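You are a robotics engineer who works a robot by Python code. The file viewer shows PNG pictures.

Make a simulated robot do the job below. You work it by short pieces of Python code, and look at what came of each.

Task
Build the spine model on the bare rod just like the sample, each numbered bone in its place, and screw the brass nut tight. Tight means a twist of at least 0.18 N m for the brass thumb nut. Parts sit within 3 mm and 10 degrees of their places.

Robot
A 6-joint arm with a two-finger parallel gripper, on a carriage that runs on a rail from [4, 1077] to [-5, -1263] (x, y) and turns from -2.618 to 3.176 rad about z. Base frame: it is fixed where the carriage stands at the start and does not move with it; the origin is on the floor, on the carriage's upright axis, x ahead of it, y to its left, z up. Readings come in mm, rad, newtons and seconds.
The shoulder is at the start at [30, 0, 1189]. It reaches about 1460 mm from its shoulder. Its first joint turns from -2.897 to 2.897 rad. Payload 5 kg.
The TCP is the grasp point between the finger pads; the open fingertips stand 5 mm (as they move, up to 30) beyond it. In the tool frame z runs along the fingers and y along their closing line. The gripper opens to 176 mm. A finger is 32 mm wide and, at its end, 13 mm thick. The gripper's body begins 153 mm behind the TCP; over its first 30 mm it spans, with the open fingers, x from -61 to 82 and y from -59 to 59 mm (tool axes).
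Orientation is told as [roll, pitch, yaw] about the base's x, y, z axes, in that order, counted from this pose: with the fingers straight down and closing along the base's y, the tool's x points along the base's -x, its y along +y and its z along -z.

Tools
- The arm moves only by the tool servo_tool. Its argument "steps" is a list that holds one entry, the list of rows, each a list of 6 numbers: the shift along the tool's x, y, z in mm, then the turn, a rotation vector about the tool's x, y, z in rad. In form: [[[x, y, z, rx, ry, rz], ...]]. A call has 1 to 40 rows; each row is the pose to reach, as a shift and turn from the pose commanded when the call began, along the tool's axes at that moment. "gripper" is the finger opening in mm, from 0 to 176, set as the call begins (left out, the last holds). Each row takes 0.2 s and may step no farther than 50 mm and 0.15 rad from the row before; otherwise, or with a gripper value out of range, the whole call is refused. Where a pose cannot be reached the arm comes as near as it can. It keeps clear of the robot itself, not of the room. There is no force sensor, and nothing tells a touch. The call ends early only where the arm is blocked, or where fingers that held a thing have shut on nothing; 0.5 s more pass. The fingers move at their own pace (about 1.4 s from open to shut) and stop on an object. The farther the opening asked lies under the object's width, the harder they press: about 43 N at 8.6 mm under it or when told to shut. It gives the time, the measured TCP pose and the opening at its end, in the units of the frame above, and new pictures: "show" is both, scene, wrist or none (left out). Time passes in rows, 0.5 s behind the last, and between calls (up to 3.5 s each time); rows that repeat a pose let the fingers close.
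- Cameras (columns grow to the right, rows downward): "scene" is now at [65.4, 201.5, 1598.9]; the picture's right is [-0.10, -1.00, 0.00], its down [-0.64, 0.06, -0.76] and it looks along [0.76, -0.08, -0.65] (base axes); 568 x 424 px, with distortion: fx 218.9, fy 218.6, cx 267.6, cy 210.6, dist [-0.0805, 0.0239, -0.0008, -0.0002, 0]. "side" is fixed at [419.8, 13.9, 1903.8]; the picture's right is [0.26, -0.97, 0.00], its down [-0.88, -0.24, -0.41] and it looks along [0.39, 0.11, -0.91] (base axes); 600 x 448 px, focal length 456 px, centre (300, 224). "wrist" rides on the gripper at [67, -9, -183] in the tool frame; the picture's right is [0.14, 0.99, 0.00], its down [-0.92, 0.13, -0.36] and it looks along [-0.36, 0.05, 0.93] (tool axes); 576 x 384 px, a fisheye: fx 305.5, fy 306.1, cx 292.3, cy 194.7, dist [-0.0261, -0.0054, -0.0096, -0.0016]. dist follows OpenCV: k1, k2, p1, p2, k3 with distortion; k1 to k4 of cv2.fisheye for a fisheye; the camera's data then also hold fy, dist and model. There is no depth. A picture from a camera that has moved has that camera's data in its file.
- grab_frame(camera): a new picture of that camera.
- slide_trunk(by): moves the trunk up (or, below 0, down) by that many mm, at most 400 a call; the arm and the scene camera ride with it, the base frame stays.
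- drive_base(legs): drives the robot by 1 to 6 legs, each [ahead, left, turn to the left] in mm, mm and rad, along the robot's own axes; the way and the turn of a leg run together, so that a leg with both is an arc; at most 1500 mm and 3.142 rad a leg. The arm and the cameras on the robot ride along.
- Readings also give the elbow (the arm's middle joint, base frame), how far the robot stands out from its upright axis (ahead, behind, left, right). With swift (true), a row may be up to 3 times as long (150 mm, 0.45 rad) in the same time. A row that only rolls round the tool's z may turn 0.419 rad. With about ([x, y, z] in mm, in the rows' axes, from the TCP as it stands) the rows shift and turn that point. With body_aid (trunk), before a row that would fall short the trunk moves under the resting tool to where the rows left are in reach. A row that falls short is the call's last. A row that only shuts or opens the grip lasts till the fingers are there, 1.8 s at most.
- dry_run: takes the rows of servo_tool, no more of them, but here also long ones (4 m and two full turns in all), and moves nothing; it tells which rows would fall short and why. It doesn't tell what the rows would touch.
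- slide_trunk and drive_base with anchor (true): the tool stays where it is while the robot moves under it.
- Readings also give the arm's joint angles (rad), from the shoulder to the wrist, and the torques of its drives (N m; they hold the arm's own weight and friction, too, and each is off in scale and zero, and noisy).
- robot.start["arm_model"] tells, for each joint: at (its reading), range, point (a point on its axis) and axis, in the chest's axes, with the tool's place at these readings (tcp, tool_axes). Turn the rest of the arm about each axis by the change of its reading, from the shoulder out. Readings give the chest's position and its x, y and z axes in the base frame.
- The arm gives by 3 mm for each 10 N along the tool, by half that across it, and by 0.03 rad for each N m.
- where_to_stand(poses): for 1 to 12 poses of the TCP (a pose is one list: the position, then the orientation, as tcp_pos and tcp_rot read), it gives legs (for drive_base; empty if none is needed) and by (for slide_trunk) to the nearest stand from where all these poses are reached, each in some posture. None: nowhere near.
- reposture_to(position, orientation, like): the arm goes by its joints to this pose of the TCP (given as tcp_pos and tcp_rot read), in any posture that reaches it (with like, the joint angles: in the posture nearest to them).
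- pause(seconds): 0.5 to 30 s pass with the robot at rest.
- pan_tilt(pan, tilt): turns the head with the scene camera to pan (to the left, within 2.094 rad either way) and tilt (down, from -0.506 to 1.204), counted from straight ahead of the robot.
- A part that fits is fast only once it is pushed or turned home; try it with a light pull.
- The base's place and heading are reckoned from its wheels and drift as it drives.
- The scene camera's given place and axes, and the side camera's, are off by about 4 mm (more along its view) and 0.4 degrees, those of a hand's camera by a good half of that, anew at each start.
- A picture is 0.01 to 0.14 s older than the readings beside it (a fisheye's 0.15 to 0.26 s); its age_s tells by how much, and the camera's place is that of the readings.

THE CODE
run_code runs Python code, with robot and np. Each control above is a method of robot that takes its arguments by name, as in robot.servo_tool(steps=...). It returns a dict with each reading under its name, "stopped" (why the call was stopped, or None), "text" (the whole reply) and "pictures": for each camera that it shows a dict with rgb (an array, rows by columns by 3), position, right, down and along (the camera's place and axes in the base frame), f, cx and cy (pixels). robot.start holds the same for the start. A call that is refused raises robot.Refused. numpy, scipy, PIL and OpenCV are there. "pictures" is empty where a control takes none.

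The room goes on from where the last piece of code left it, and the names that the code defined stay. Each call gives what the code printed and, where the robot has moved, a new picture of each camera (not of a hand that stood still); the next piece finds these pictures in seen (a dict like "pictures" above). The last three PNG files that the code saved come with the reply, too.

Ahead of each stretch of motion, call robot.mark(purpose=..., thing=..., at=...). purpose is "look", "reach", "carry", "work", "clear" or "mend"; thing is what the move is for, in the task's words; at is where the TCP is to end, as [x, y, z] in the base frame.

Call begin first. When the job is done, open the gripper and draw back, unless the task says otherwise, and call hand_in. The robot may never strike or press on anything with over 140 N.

Request:
begin()

```text
The code runs in /workdir/runs/start0.
time: 0.0
tcp_pos: [637.5, -336.8, 1134.5]
tcp_rot: [0.001, 0.0, -0.001]
width: 176.0
joint angles: [0.506, 0.445, 0.0, 1.876, 0.0, 0.819, -0.506]
joint torques: [1.03, -55.2, 1.12, -16.23, 0.1, -0.02, 0.2]
elbow: [310.7, -156.6, 1757.5]
trunk travel left (down, up): [-156.0, 194.0]
robot x, y, heading: [-3.5, 0.2, -0.002]
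stands out: [709.0, 247.0, 1308.0, 1493.0]
chest position: [-0.6, -0.1, 1188.3]
chest axes: [[1.0, 0.0, 0.0], [0.0, 1.0, 0.0], [0.0, 0.0, 1.0]]
head pan, tilt: [-0.098, 0.702]
at 0 s; pictures: scene, wrist, side
```

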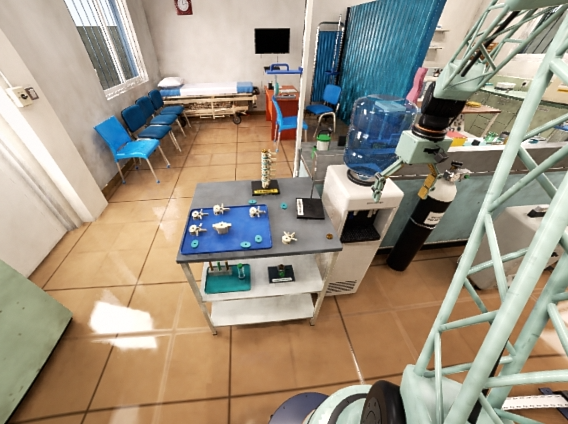

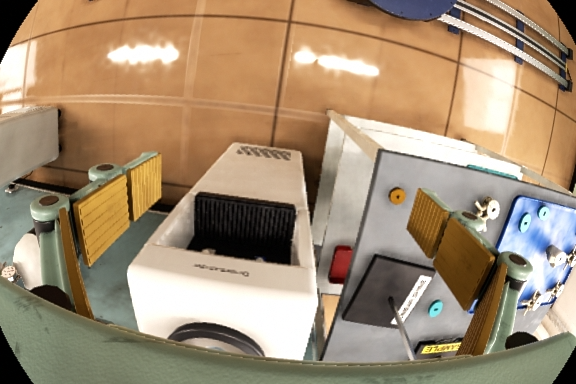

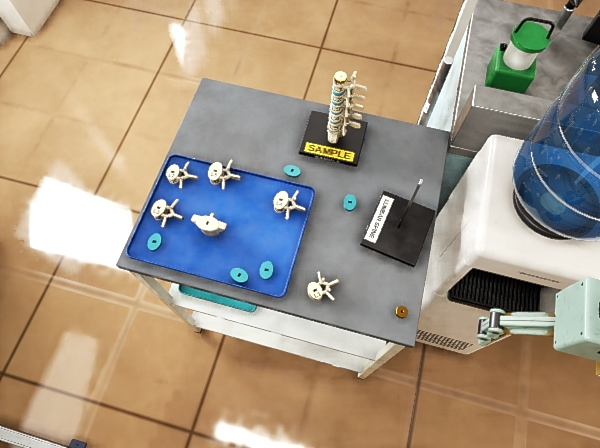

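```python
import numpy as np, cv2, json
from PIL import Image
s=robot.start
print(s.keys())
print(s['text'])
print(s['arm_model'])
for k,p in s['pictures'].items():
    print(k,{a:(b if a!='rgb' else b.shape) for a,b in p.items()})
def crop(p,box,z,name):
    im=Image.fromarray(p['rgb'] if isinstance(p,dict) else p).crop(box)
    im=im.resize((int(im.width*z),int(im.height*z)),Image.LANCZOS); im.save(name)
crop(s['pictures']['side'],(110,50,460,360),4,'a.png')
crop(s['pictures']['wrist'],(320,130,576,384),5,'b.png')
crop(s['pictures']['scene'],(170,135,350,300),7,'c.png')
```

```text
dict_keys(['stopped', 'text', 'time', 'tcp_pos', 'tcp_rot', 'width', 'joint angles', 'joint torques', 'elbow', 'trunk travel left (down, up)', 'robot x, y, heading', 'stands out', 'chest position', 'chest axes', 'head pan, tilt', 'pictures', 'arm_model'])
time: 0.0
tcp_pos: [637.5, -336.8, 1134.5]
tcp_rot: [0.001, 0.0, -0.001]
width: 176.0
joint angles: [0.506, 0.445, 0.0, 1.876, 0.0, 0.819, -0.506]
joint torques: [1.03, -55.2, 1.12, -16.23, 0.1, -0.02, 0.2]
elbow: [310.7, -156.6, 1757.5]
trunk travel left (down, up): [-156.0, 194.0]
robot x, y, heading: [-3.5, 0.2, -0.002]
stands out: [709.0, 247.0, 1308.0, 1493.0]
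chest position: [-0.6, -0.1, 1188.3]
chest axes: [[1.0, 0.0, 0.0], [0.0, 1.0, 0.0], [0.0, 0.0, 1.0]]
head pan, tilt: [-0.098, 0.702]
{'at': [0.50667, 0.44541, 0.0, 1.8771, 0.0, 0.81908, -0.50667], 'range': [[-2.86234, 2.86234], [-1.46608, 2.05949], [0.0, 0.0], [0.03491, 2.56563], [-2.86234, 2.86234], [-2.00713, 2.00713], [-3.00197, 3.00197]], 'point': [[30.0, 0.0, -178.0], [30.0, 0.0, 0.0], [103.4, -40.7, 175.9], [310.2, -155.5, 566.8], [433.3, -223.8, 496.9], [637.6, -337.2, 278.5], [637.6, -337.2, 208.5]], 'axis': [[0.0, 0.0, -1.0], [0.4852, 0.8744, 0.0], [0.0, 0.0, 0.0], [0.4852, 0.8744, 0.0], [0.6388, -0.3545, -0.6829], [0.4852, 0.8744, 0.0], [-0.0001, 0.0, -1.0]], 'slides': [False, False, False, False, False, False, False], 'tcp': [637.6, -337.2, -54.5], 'tool_axes': [[-1.0, 0.0, 0.0001], [0.0, 1.0, 0.0], [-0.0001, 0.0, -1.0]]}
scene {'position': array([  65.4,  201.5, 1598.9]), 'right': array([-0.0984, -0.9952,  0.    ]), 'down': array([-0.6425,  0.0635, -0.7637]), 'along': array([ 0.76  , -0.0751, -0.6456]), 'f': 218.9, 'cx': 267.6, 'cy': 210.6, 'fy': 218.6, 'dist': array([-0.0805,  0.0239, -0.0008, -0.0002,  0.    ]), 'model': 'radial', 'age_s': 0.035, 'rgb': (424, 568, 3)}
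wrist {'position': array([ 570.3, -346.5, 1317.4]), 'right': array([-1.375e-01,  9.905e-01, -5.000e-04]), 'down': array([0.9228, 0.1282, 0.3633]), 'along': array([ 0.3599,  0.0495, -0.9317]), 'f': 305.5, 'cx': 292.3, 'cy': 194.7, 'fy': 306.1, 'dist': array([-0.0261, -0.0054, -0.0096, -0.0016]), 'model': 'fisheye', 'age_s': 0.182, 'rgb': (384, 576, 3)}
side {'position': array([ 419.8,   13.9, 1903.8]), 'right': array([ 0.259 , -0.9659,  0.    ]), 'down': array([-0.8828, -0.2367, -0.4057]), 'along': array([ 0.3918,  0.1051, -0.914 ]), 'f': 456.2, 'cx': 300.0, 'cy': 224.0, 'age_s': 0.084, 'rgb': (448, 600, 3)}
at 0 s; pictures: a.png, b.png, c.png
```

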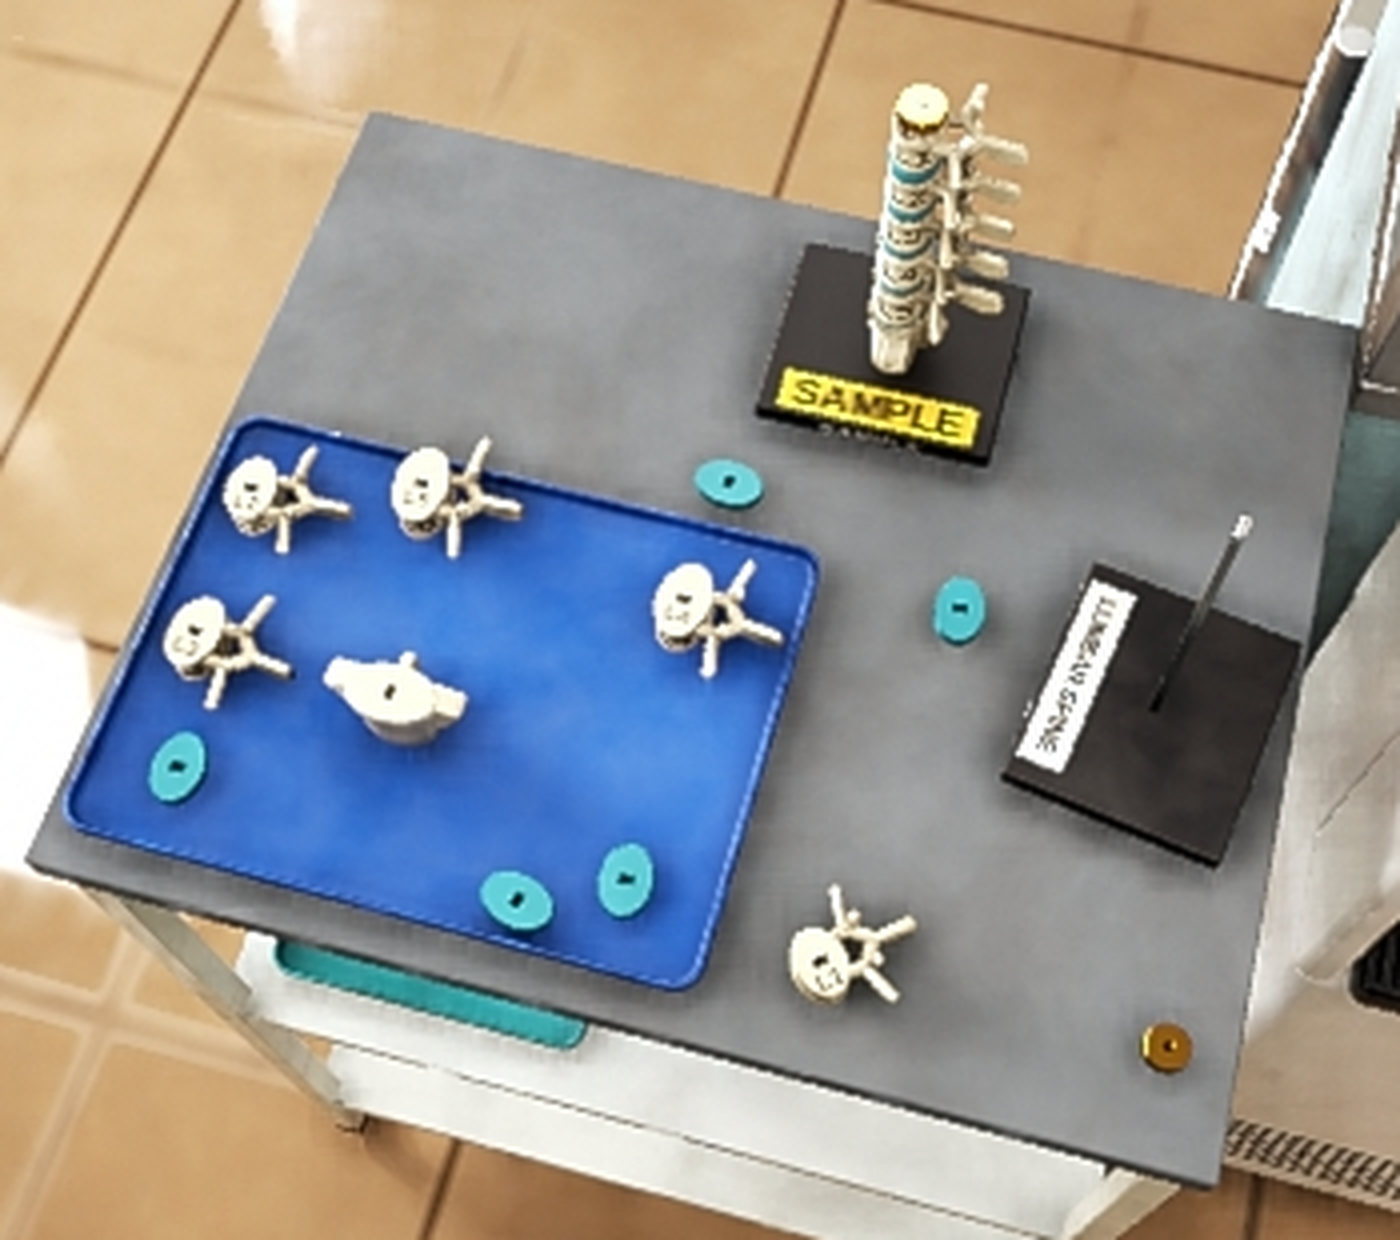

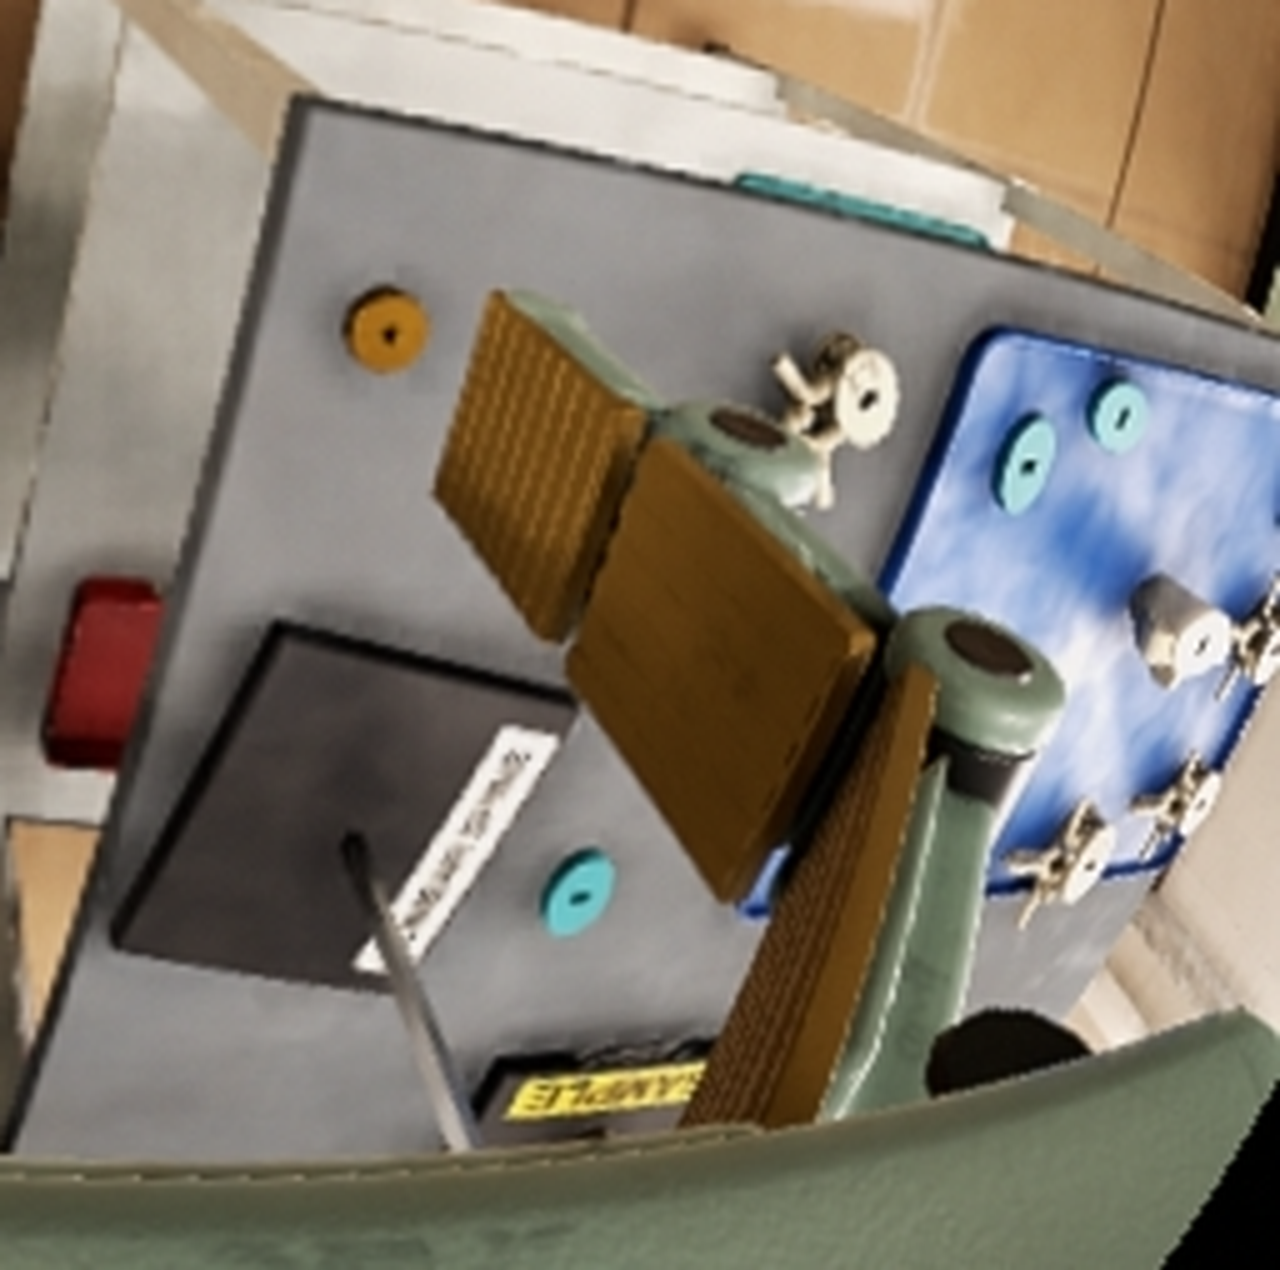

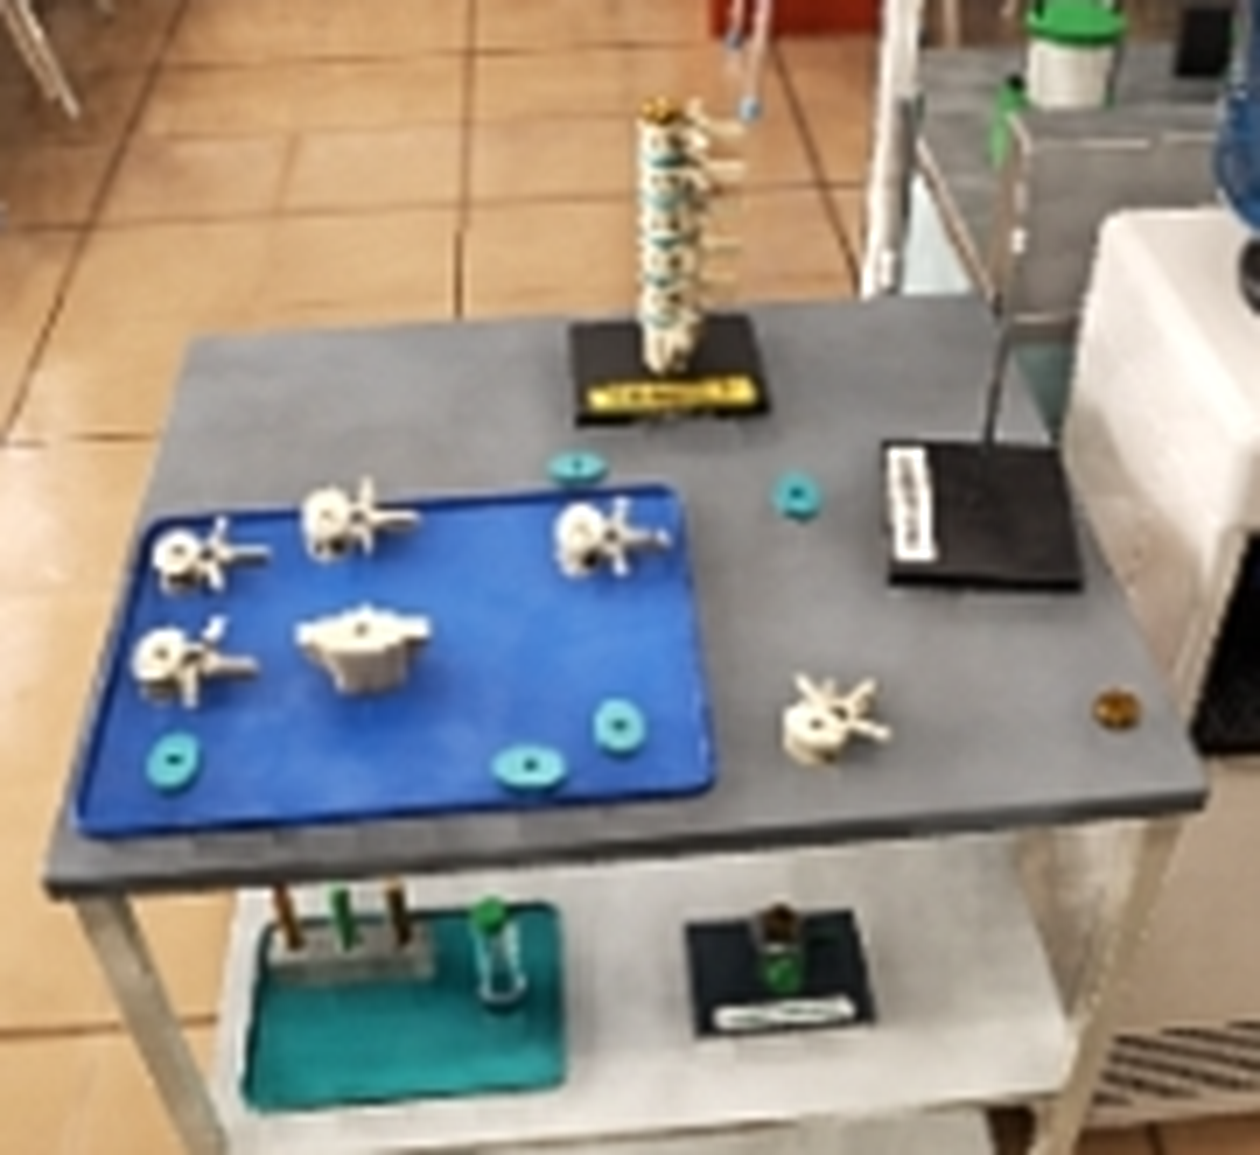

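```python
from scipy.spatial.transform import Rotation as Rot
from scipy.optimize import least_squares
def camR(p):
    R=np.array([p['right'],p['down'],p['along']],float)
    u,_,vt=np.linalg.svd(R); return u@vt
def Kof(p): return np.array([[p['f'],0,p['cx']],[0,p.get('fy',p['f']),p['cy']],[0,0,1.]])
def ray(p,uv):
    uv=np.array(uv,float).reshape(-1,1,2)
    m=p.get('model')
    if m=='fisheye': n=cv2.fisheye.undistortPoints(uv,Kof(p),np.array(p['dist'],float))
    elif m: n=cv2.undistortPoints(uv,Kof(p),np.array(p['dist'],float))
    else: n=cv2.undistortPoints(uv,Kof(p),None)
    n=n.reshape(-1,2); d=np.c_[n,np.ones(len(n))]@camR(p)
    return d/np.linalg.norm(d,axis=1)[:,None]
def proj(p,X):
    X=np.array(X,float).reshape(-1,3); c=(X-p['position'])@camR(p).T
    m=p.get('model'); K=Kof(p)
    if m=='fisheye':
        r=np.hypot(c[:,0],c[:,1])+1e-12; th=np.arctan2(r,c[:,2]); k=p['dist']
        td=th*(1+k[0]*th**2+k[1]*th**4+k[2]*th**6+k[3]*th**8)
        return np.c_[K[0,0]*td*c[:,0]/r+K[0,2],K[1,1]*td*c[:,1]/r+K[1,2]]
    return cv2.projectPoints(c,np.zeros(3),np.zeros(3),K,np.array(p['dist'],float) if m else None)[0].reshape(-1,2)
def onz(p,uv,z):
    d=ray(p,uv); t=(z-p['position'][2])/d[:,2]; return (p['position']+d*t[:,None]).squeeze()
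def tri(obs):
    A=np.zeros((3,3));b=np.zeros(3)
    for p,uv in obs:
        d=ray(p,uv)[0];M=np.eye(3)-np.outer(d,d);A+=M;b+=M@p['position']
    X=np.linalg.solve(A,b)
    return X,[np.round(proj(p,X)[0]-uv,1) for p,uv in obs]
np.set_printoptions(precision=3,suppress=True,linewidth=150)
P=s['pictures'];sd,wr,sc=P['side'],P['wrist'],P['scene']
A=lambda x,y:(110+x/4-.5,50+y/4-.5)
B=lambda x,y:(320+x/5-.5,130+y/5-.5)
C=lambda x,y:(170+x/7-.5,135+y/7-.5)
pts={'nut':[(sd,A(1170,1046)),(wr,B(390,333)),(sc,C(1118,706))],
'disc1':[(sd,A(960,608)),(wr,B(580,897)),(sc,C(797,493))],
'disc2':[(sd,A(728,482)),(sc,C(577,465))],
'disc3':[(sd,A(626,879)),(wr,B(1028,466)),(sc,C(619,724))],
'disc4':[(sd,A(517,900)),(wr,B(1122,417)),(sc,C(530,765))],
'disc5':[(sd,A(178,766)),(sc,C(173,760))],
'sacrum':[(sd,A(390,692)),(wr,B(1203,646)),(sc,C(362,629))],
'bT':[(sd,A(821,961)),(wr,B(868,399)),(sc,C(816,722))],
'rodbase':[(sd,A(1156,708)),(wr,B(351,840)),(sc,C(983,505))],
'rodtop':[(sd,A(1243,520)),(sc,C(1019,232))],
'samplenut':[(sd,A(922,103)),(sc,C(660,106))],
'corner':[(sd,A(1217,1182)),(wr,B(311,106)),(sc,C(1205,789))],
'basec1':[(sd,A(1218,858)),(wr,B(286,634)),(sc,C(1083,570))],
}
for k,v in pts.items(): print(k,*tri(v))
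fr=[robot.grab_frame(camera='side') for i in range(6)]
print(fr[0].keys(), fr[0]['text'])
ims=np.array([f['pictures']['side']['rgb'] for f in fr]).astype(float)
print(ims.std(0).mean())
m=ims.mean(0).astype(np.uint8)
crop(m,(290,60,380,175),11,'a.png')
crop(m,(140,150,250,255),11,'b.png')
crop(m,(260,160,440,325),7,'c.png')
```

```text
nut [ 719.174 -148.912  868.297] [array([ 0.3, -2.3]), array([ 1.2, -1.7]), array([0.5, 0.4])]
disc1 [962.728  26.979 867.266] [array([ 0.8, -1.8]), array([ 1.1, -1.5]), array([0.3, 0.3])]
disc2 [1001.997  193.259  878.34 ] [array([-0.1, -0.1]), array([0.1, 0. ])]
disc3 [733.865 178.951 871.306] [array([ 1.2, -2.1]), array([ 0.9, -1.6]), array([0. , 0.5])]
disc4 [704.692 237.007 871.453] [array([ 1.3, -2.1]), array([ 0.9, -1.6]), array([-0.1,  0.4])]
disc5 [723.281 458.828 881.544] [array([0.4, 0.2]), array([-0.2, -0.1])]
sacrum [797.182 341.458 911.915] [array([ 1.4, -2. ]), array([ 0.8, -1.8]), array([-0.2,  0.2])]
bT [712.394  54.74  882.185] [array([ 1. , -2.3]), array([ 1.2, -1.5]), array([0.2, 0.6])]
rodbase [ 919.966 -105.095  880.37 ] [array([ 1.2, -1.8]), array([ 1.4, -1.9]), array([0.1, 0.2])]
rodtop [ 914.163  -99.053 1113.425] [array([-0.6, -0.4]), array([0.3, 0.1])]
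samplenut [1135.27   114.485 1108.251] [array([-0.5, -0.3]), array([0.2, 0.1])]
corner [ 653.102 -189.065  855.472] [array([ 0. , -2.4]), array([ 1.3, -0.7]), array([0.8, 0.7])]
basec1 [ 833.087 -157.437  881.622] [array([ 1.3, -1.8]), array([2.3, 0.6]), array([0.5, 1.1])]
dict_keys(['stopped', 'text', 'taken', 'pictures']) taken
0.6616611898265509
at 0 s; pictures: a.png, b.png, c.png
```

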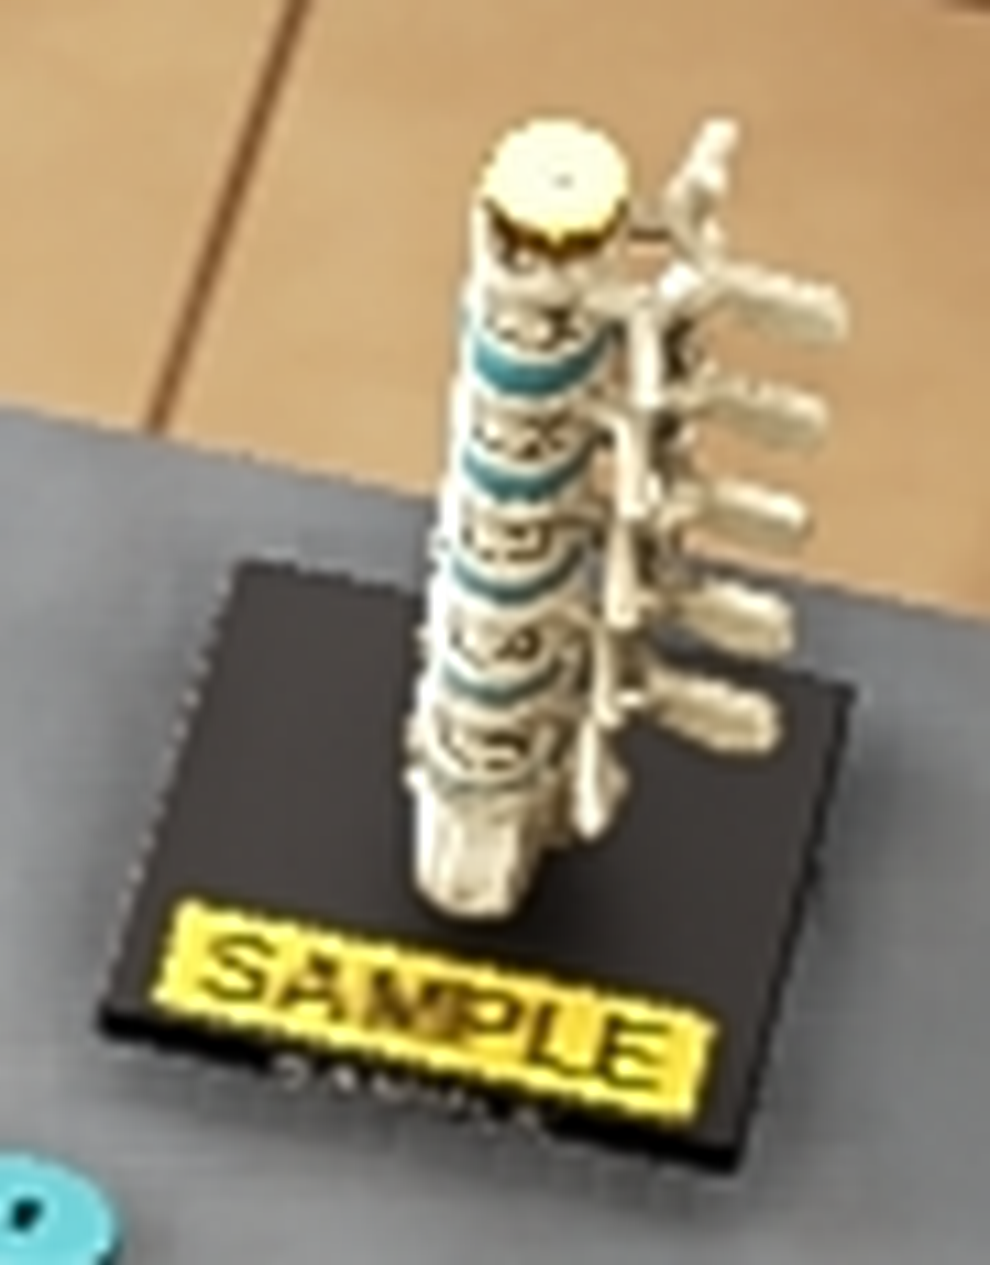

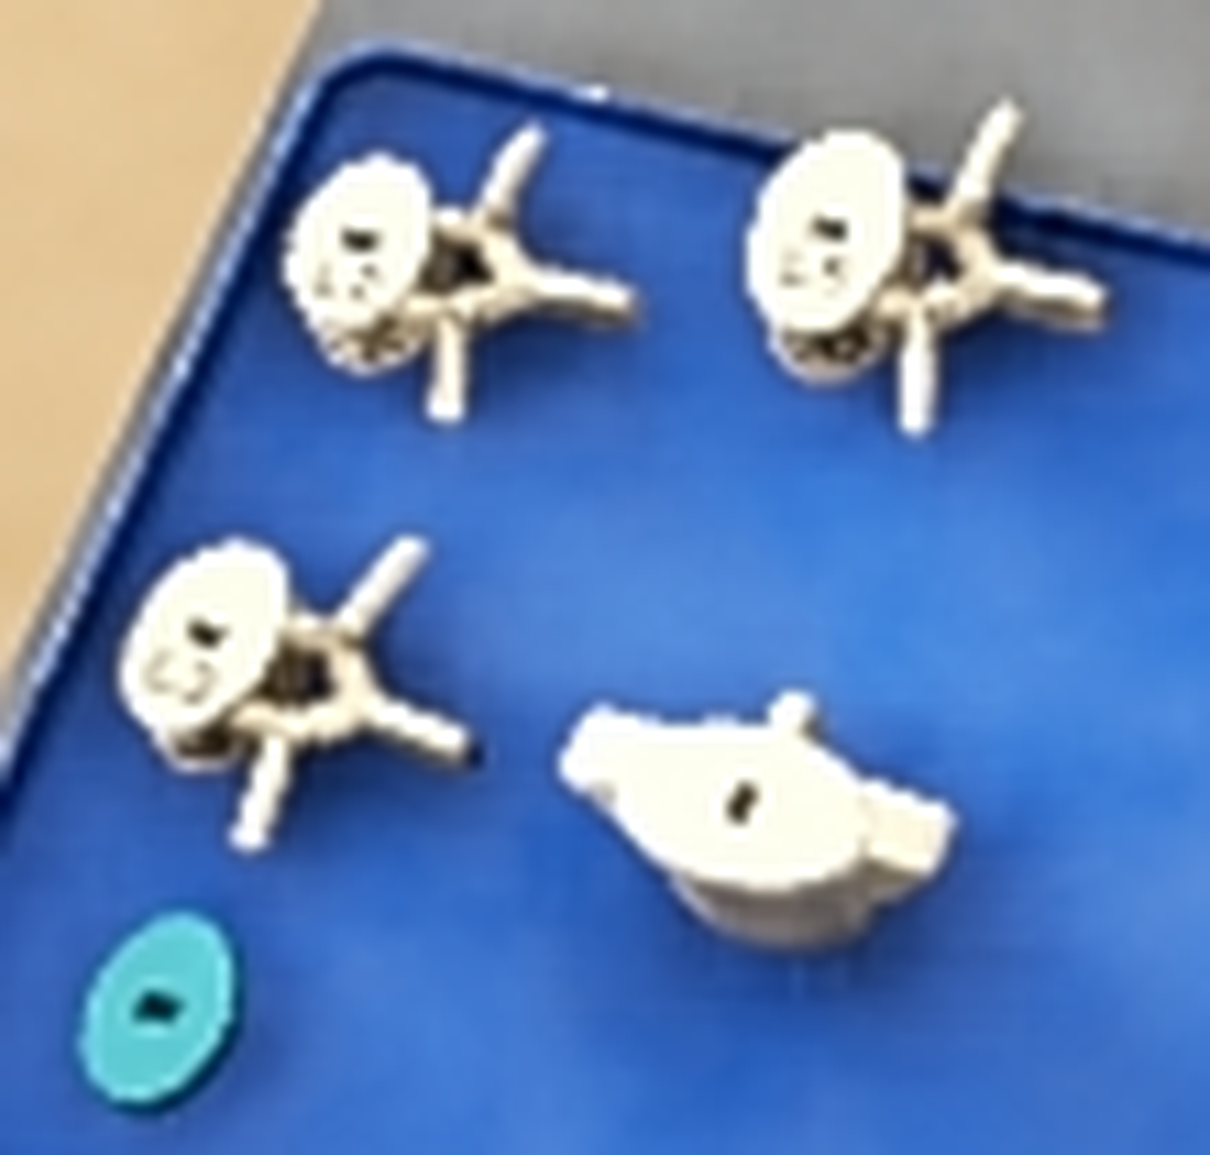

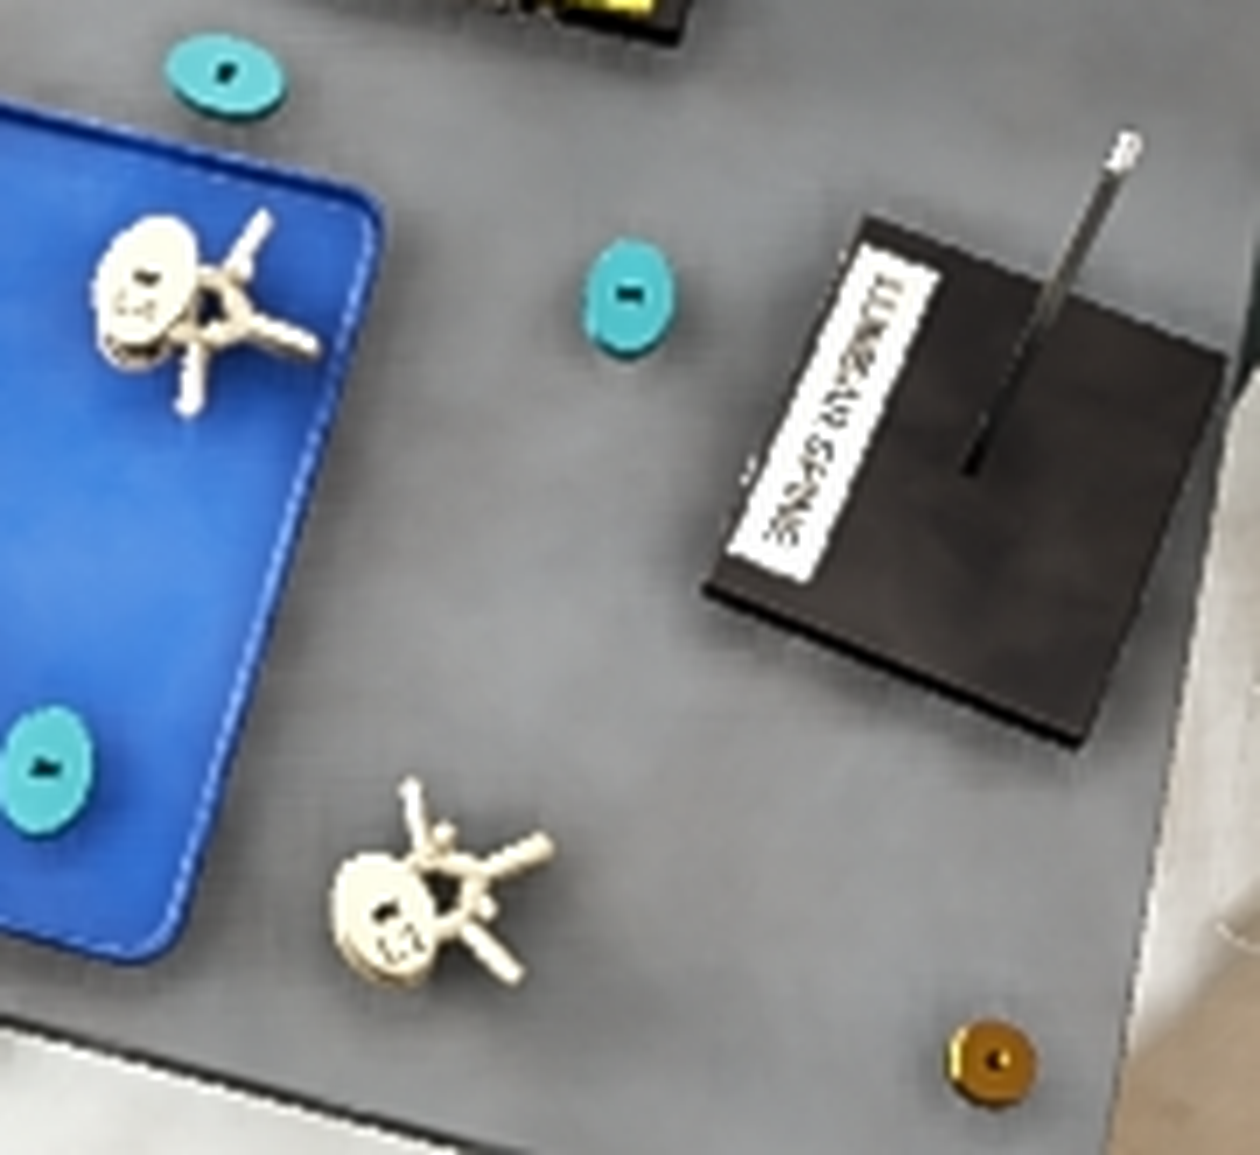

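```python
D=lambda x,y:(260+x/7-.5,160+y/7-.5)
E=lambda x,y:(290+x/11-.5,60+y/11-.5)
F=lambda x,y:(140+x/11-.5,150+y/11-.5)
cb=np.array([onz(sd,D(*q),880) for q in [(868,215),(1228,356),(1082,735),(703,583)]])
cs=np.array([onz(sd,E(*q),880) for q in [(240,560),(855,685),(740,1145),(97,1008)]])
for c in (cb,cs):
    print(c,c.mean(0))
    for i in range(4):
        d=c[(i+1)%4]-c[i];print(np.linalg.norm(d),np.degrees(np.arctan2(d[1],d[0])))
for nm,q,t in [('A',F(360,241),F(635,300)),('B',F(830,230),F(1105,298)),('C',F(204,635),F(475,750)),('D',D(146,277),D(318,349)),('T',D(386,912),D(552,843))]:
    a=onz(sd,q,893);b=onz(sd,t,885);d=b-a;print(nm,a,np.linalg.norm(d),np.degrees(np.arctan2(d[1],d[0])))
for q in [(742,803),(575,742),(945,845),(795,697),(715,885)]: print(onz(sd,F(*q),912))
crop(sc,(300,60,480,260),6,'a.png')
crop(sd,(400,40,600,380),3.5,'b.png')
crop(wr,(0,0,576,384),2.5,'c.png')
```

```text
[[1004.246  -48.836  880.   ]
 [ 981.532 -183.059  880.   ]
 [ 827.392 -155.765  880.   ]
 [ 848.26   -20.795  880.   ]] [ 915.357 -102.114  880.   ]
136.13159120251132 -99.60516025697824
156.53781684367505 169.95841170696804
136.57410972190698 81.21066294604472
158.4861518525303 -10.1912030167842
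[[1198.142  190.285  880.   ]
 [1200.711   33.551  880.   ]
 [1063.586   33.22   880.   ]
 [1061.033  190.467  880.   ]] [1130.868  111.881  880.   ]
156.7551826321644 -89.06088002463049
137.12546820498446 -179.86175823892964
157.26834541767673 90.93028250713496
137.10934714834488 -0.07632112913446333
A [910.574 483.498 893.   ] 64.70931231457298 -84.96706532132633
B [941.637 379.037 893.   ] 65.61090529063219 -86.99047356710763
C [806.21  479.723 893.   ] 66.66268110786689 -96.88371639568118
D [905.939 194.803 893.   ] 66.23652894552963 -96.86642881413074
T [703.385  55.425 893.   ] 61.71802236167751 -50.11724151573026
[791.36  343.024 912.   ]
[795.686 383.076 912.   ]
[793.326 297.356 912.   ]
[818.339 340.437 912.   ]
[771.613 342.084 912.   ]
at 0 s; pictures: a.png, b.png, c.png
```

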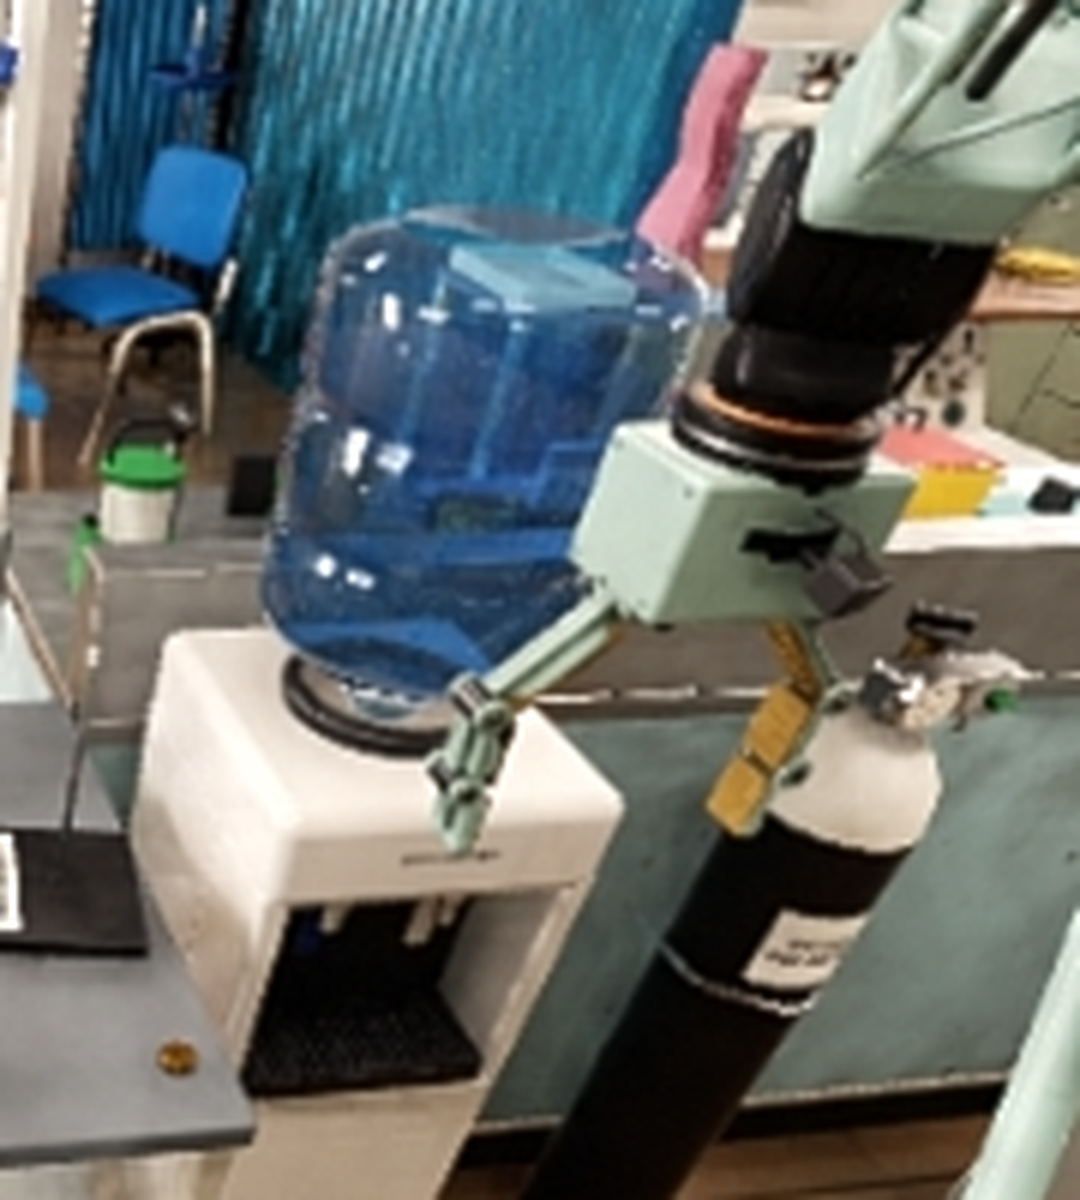

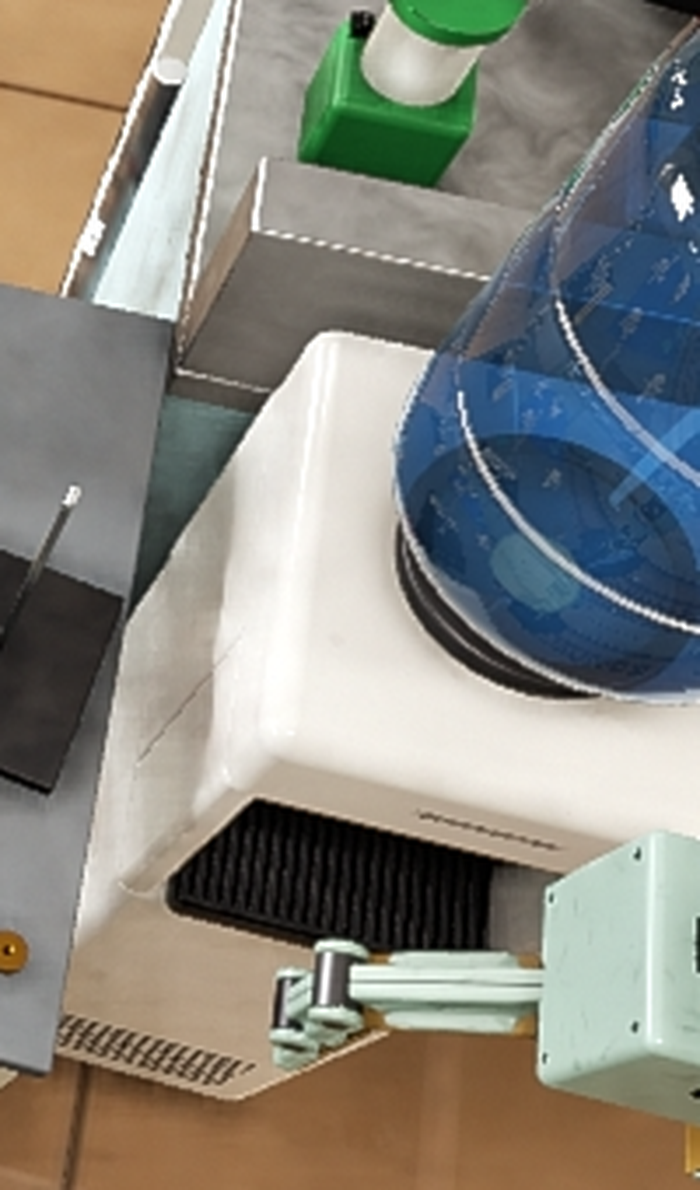

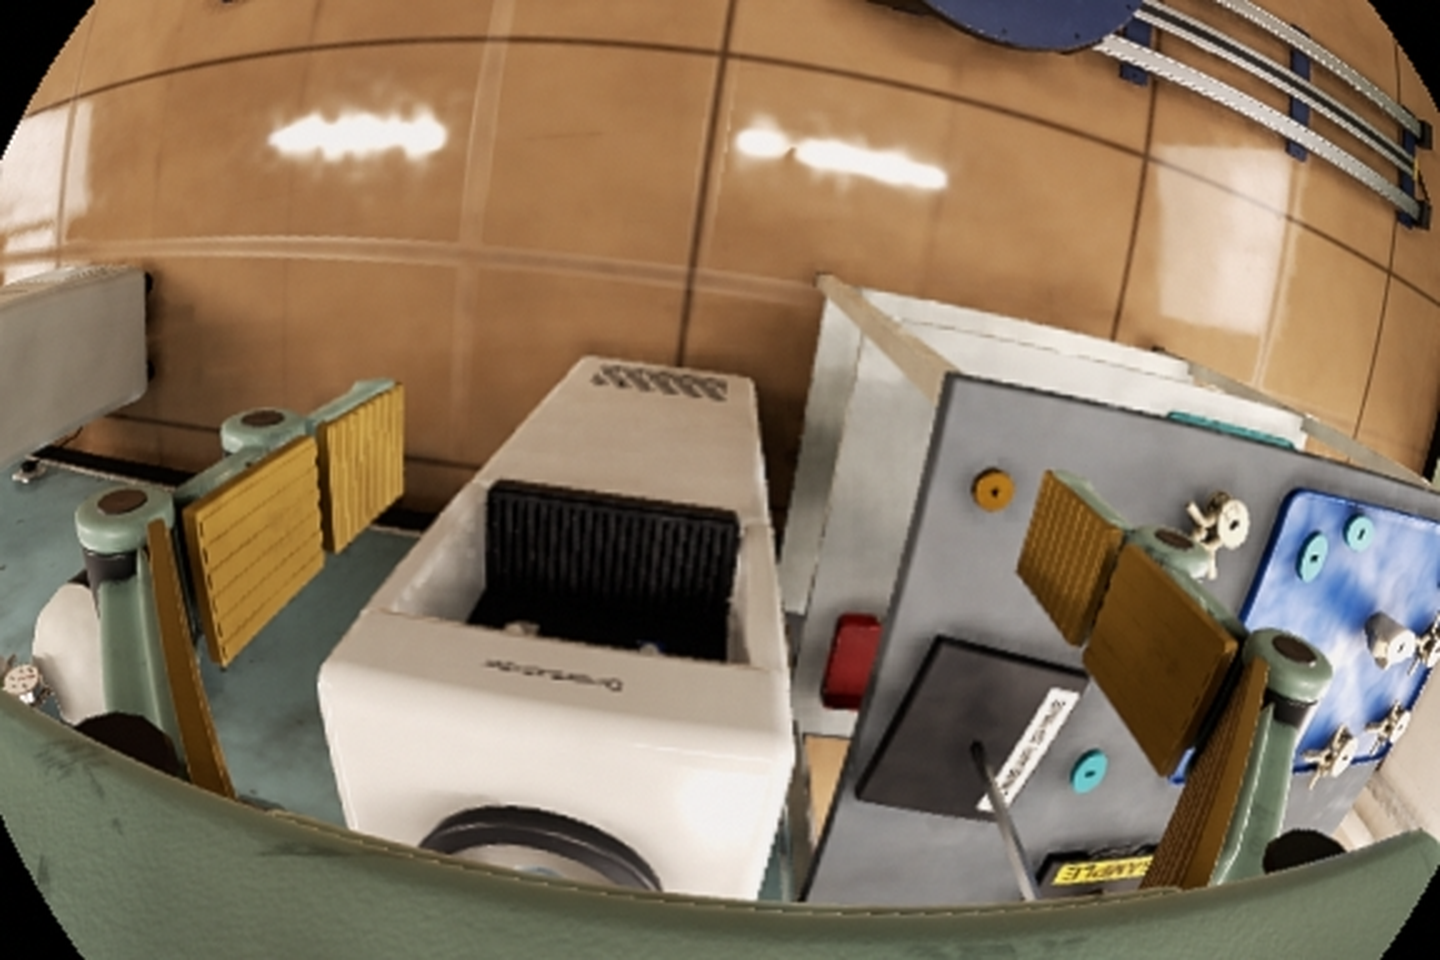

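```python
print('dispenser corner',tri([(sd,(400+275/3.5,40+745/3.5)),(sc,(300+285/6,60+835/6)),(wr,(785/2.5,745/2.5))]))
R0=np.diag([-1.,1,-1])
def Rrpy(r): return Rot.from_euler('xyz',r).as_matrix()@R0
def Ry(yaw,tilt=0):
    # yaw about base z (deg); tilt about tool y (deg)
    return Rot.from_euler('z',yaw,degrees=True).as_matrix()@R0@Rot.from_euler('y',tilt,degrees=True).as_matrix()
cmd={'q':np.array([637.5,-337.0,1134.2,0.,0.])}   # x,y,z,yaw,tilt
LOG=[]
def plan(wps,v=220.,w=80.,blend=30.,acc=500.):
    # smooth rows through waypoints (x,y,z,yaw,tilt)
    Q=np.array([cmd['q']]+[np.array(a,float) for a in wps])
    S=np.array([1,1,1,v/w,v/30.])
    Z=Q*S; path=[Z[0]]
    for i in range(1,len(Z)-1):
        a=Z[i-1]-Z[i];b=Z[i+1]-Z[i];la=np.linalg.norm(a);lb=np.linalg.norm(b)
        bl=blend[i-1] if hasattr(blend,'__len__') else blend
        if la<1e-6 or lb<1e-6: path.append(Z[i]);continue
        p0=Z[i]+a/la*min(bl,la*.5);p2=Z[i]+b/lb*min(bl,lb*.5)
        for t in np.linspace(0,1,12): path.append((1-t)**2*p0+2*t*(1-t)*Z[i]+t*t*p2)
    path.append(Z[-1]);path=np.array(path)
    s=np.r_[0,np.cumsum(np.linalg.norm(np.diff(path,axis=0),axis=1)+1e-9)];L=s[-1]
    vm=min(v,np.sqrt(L*acc));ta=vm/acc;T=L/vm+ta;n=max(1,int(np.ceil(T/.2)))
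    t=np.arange(1,n+1)*T/n
    ss=np.where(t<ta,.5*acc*t*t,np.where(t>T-ta,L-.5*acc*(T-t)**2,vm*(t-ta/2)))
    return np.array([np.interp(ss,s,path[:,k]) for k in range(5)]).T/S
def torows(qs):
    p0=cmd['q'][:3];Rc=Ry(*cmd['q'][3:])
    return [[float(x) for x in np.r_[Rc.T@(q[:3]-p0),Rot.from_matrix(Rc.T@Ry(*q[3:])).as_rotvec()]] for q in qs]
def run(qs,grip=None,show=None,quiet=False):
    global last
    for i in range(0,len(qs),40):
        ch=qs[i:i+40];kw={}
        if grip is not None and i==0: kw['gripper']=float(grip)
        if show and i+40>=len(qs): kw['show']=show
        r=robot.servo_tool(steps=[torows(ch)],**kw)
        cmd['q']=np.array(ch[-1]);last=r;LOG.append((cmd['q'].copy(),r))
        if r['stopped']: print('STOPPED',r['text']);raise RuntimeError('stopped')
    if not quiet:
        e=Rot.from_matrix(Rrpy(r['tcp_rot'])@Ry(*cmd['q'][3:]).T).as_rotvec()
        print('t',r['time'],'cmd',cmd['q'],'err',np.array(r['tcp_pos'])-cmd['q'][:3],e,'w',r['width'],'tq',r['joint torques'])
    return r
def move(wps,grip=None,v=220.,w=40.,blend=30.,hold=0,show=None,acc=500.):
    qs=plan(wps,v,w,blend,acc)
    if hold: qs=np.vstack([qs]+[qs[-1:]]*hold)
    return run(qs,grip,show)
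W={}
def snap(name,cam='wrist',n=3):
    fr=[robot.grab_frame(camera=cam)['pictures'][cam] for i in range(n)]
    p=dict(fr[-1]);p['rgb']=np.mean([f['rgb'] for f in fr],0).round().astype(np.uint8)
    p['tcp']=np.array(last['tcp_pos']);p['R']=Rrpy(last['tcp_rot']);p['cmd']=cmd['q'].copy();p['width']=last['width'];p['q']=np.array(last['joint angles'])
    W[name]=p;return p
last=s
snap('w0')
robot.mark(purpose='look',thing='bare rod, on the way to the sacrum',at=[790,-150,1160])
r=move([(790,-150,1160,0,0)],grip=110)
print(r['text'])
p=snap('w1');crop(p,(0,0,576,384),2.5,'a.png')
```

```text
dispenser corner (array([ 862.791, -271.943,  962.568]), [array([-1. , -2.3]), array([ 0.9, -0.2]), array([ 0.8, -2.8])])
t 2.1 cmd [ 790. -150. 1160.    0.    0.] err [-2.  -0.9 -1.3] [-0.003  0.003  0.   ] w 110.4 tq [1.38, -63.08, 0.03, -17.53, 0.07, 0.04, 0.16]
time: 2.1
tcp_pos: [788.0, -150.9, 1158.7]
tcp_rot: [-0.003, 0.003, 0.0]
width: 110.4
joint angles: [0.194, 0.525, 0.0, 1.663, -0.005, 0.955, -0.192]
joint torques: [1.38, -63.08, 0.03, -17.53, 0.07, 0.04, 0.16]
elbow: [387.9, -69.3, 1728.8]
joints allow a turn about the tool's z of: [3.142, -2.793]
trunk travel left (down, up): [-156.0, 194.0]
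robot x, y, heading: [-3.5, 0.2, -0.002]
stands out: [852.0, 247.0, 1308.0, 1493.0]
chest position: [-0.5, -0.2, 1188.3]
chest axes: [[1.0, -0.0001, -0.0001], [0.0001, 1.0, 0.0], [0.0001, 0.0, 1.0]]
head pan, tilt: [-0.098, 0.702]
at 2 s; pictures: scene, wrist, side, a.png
```

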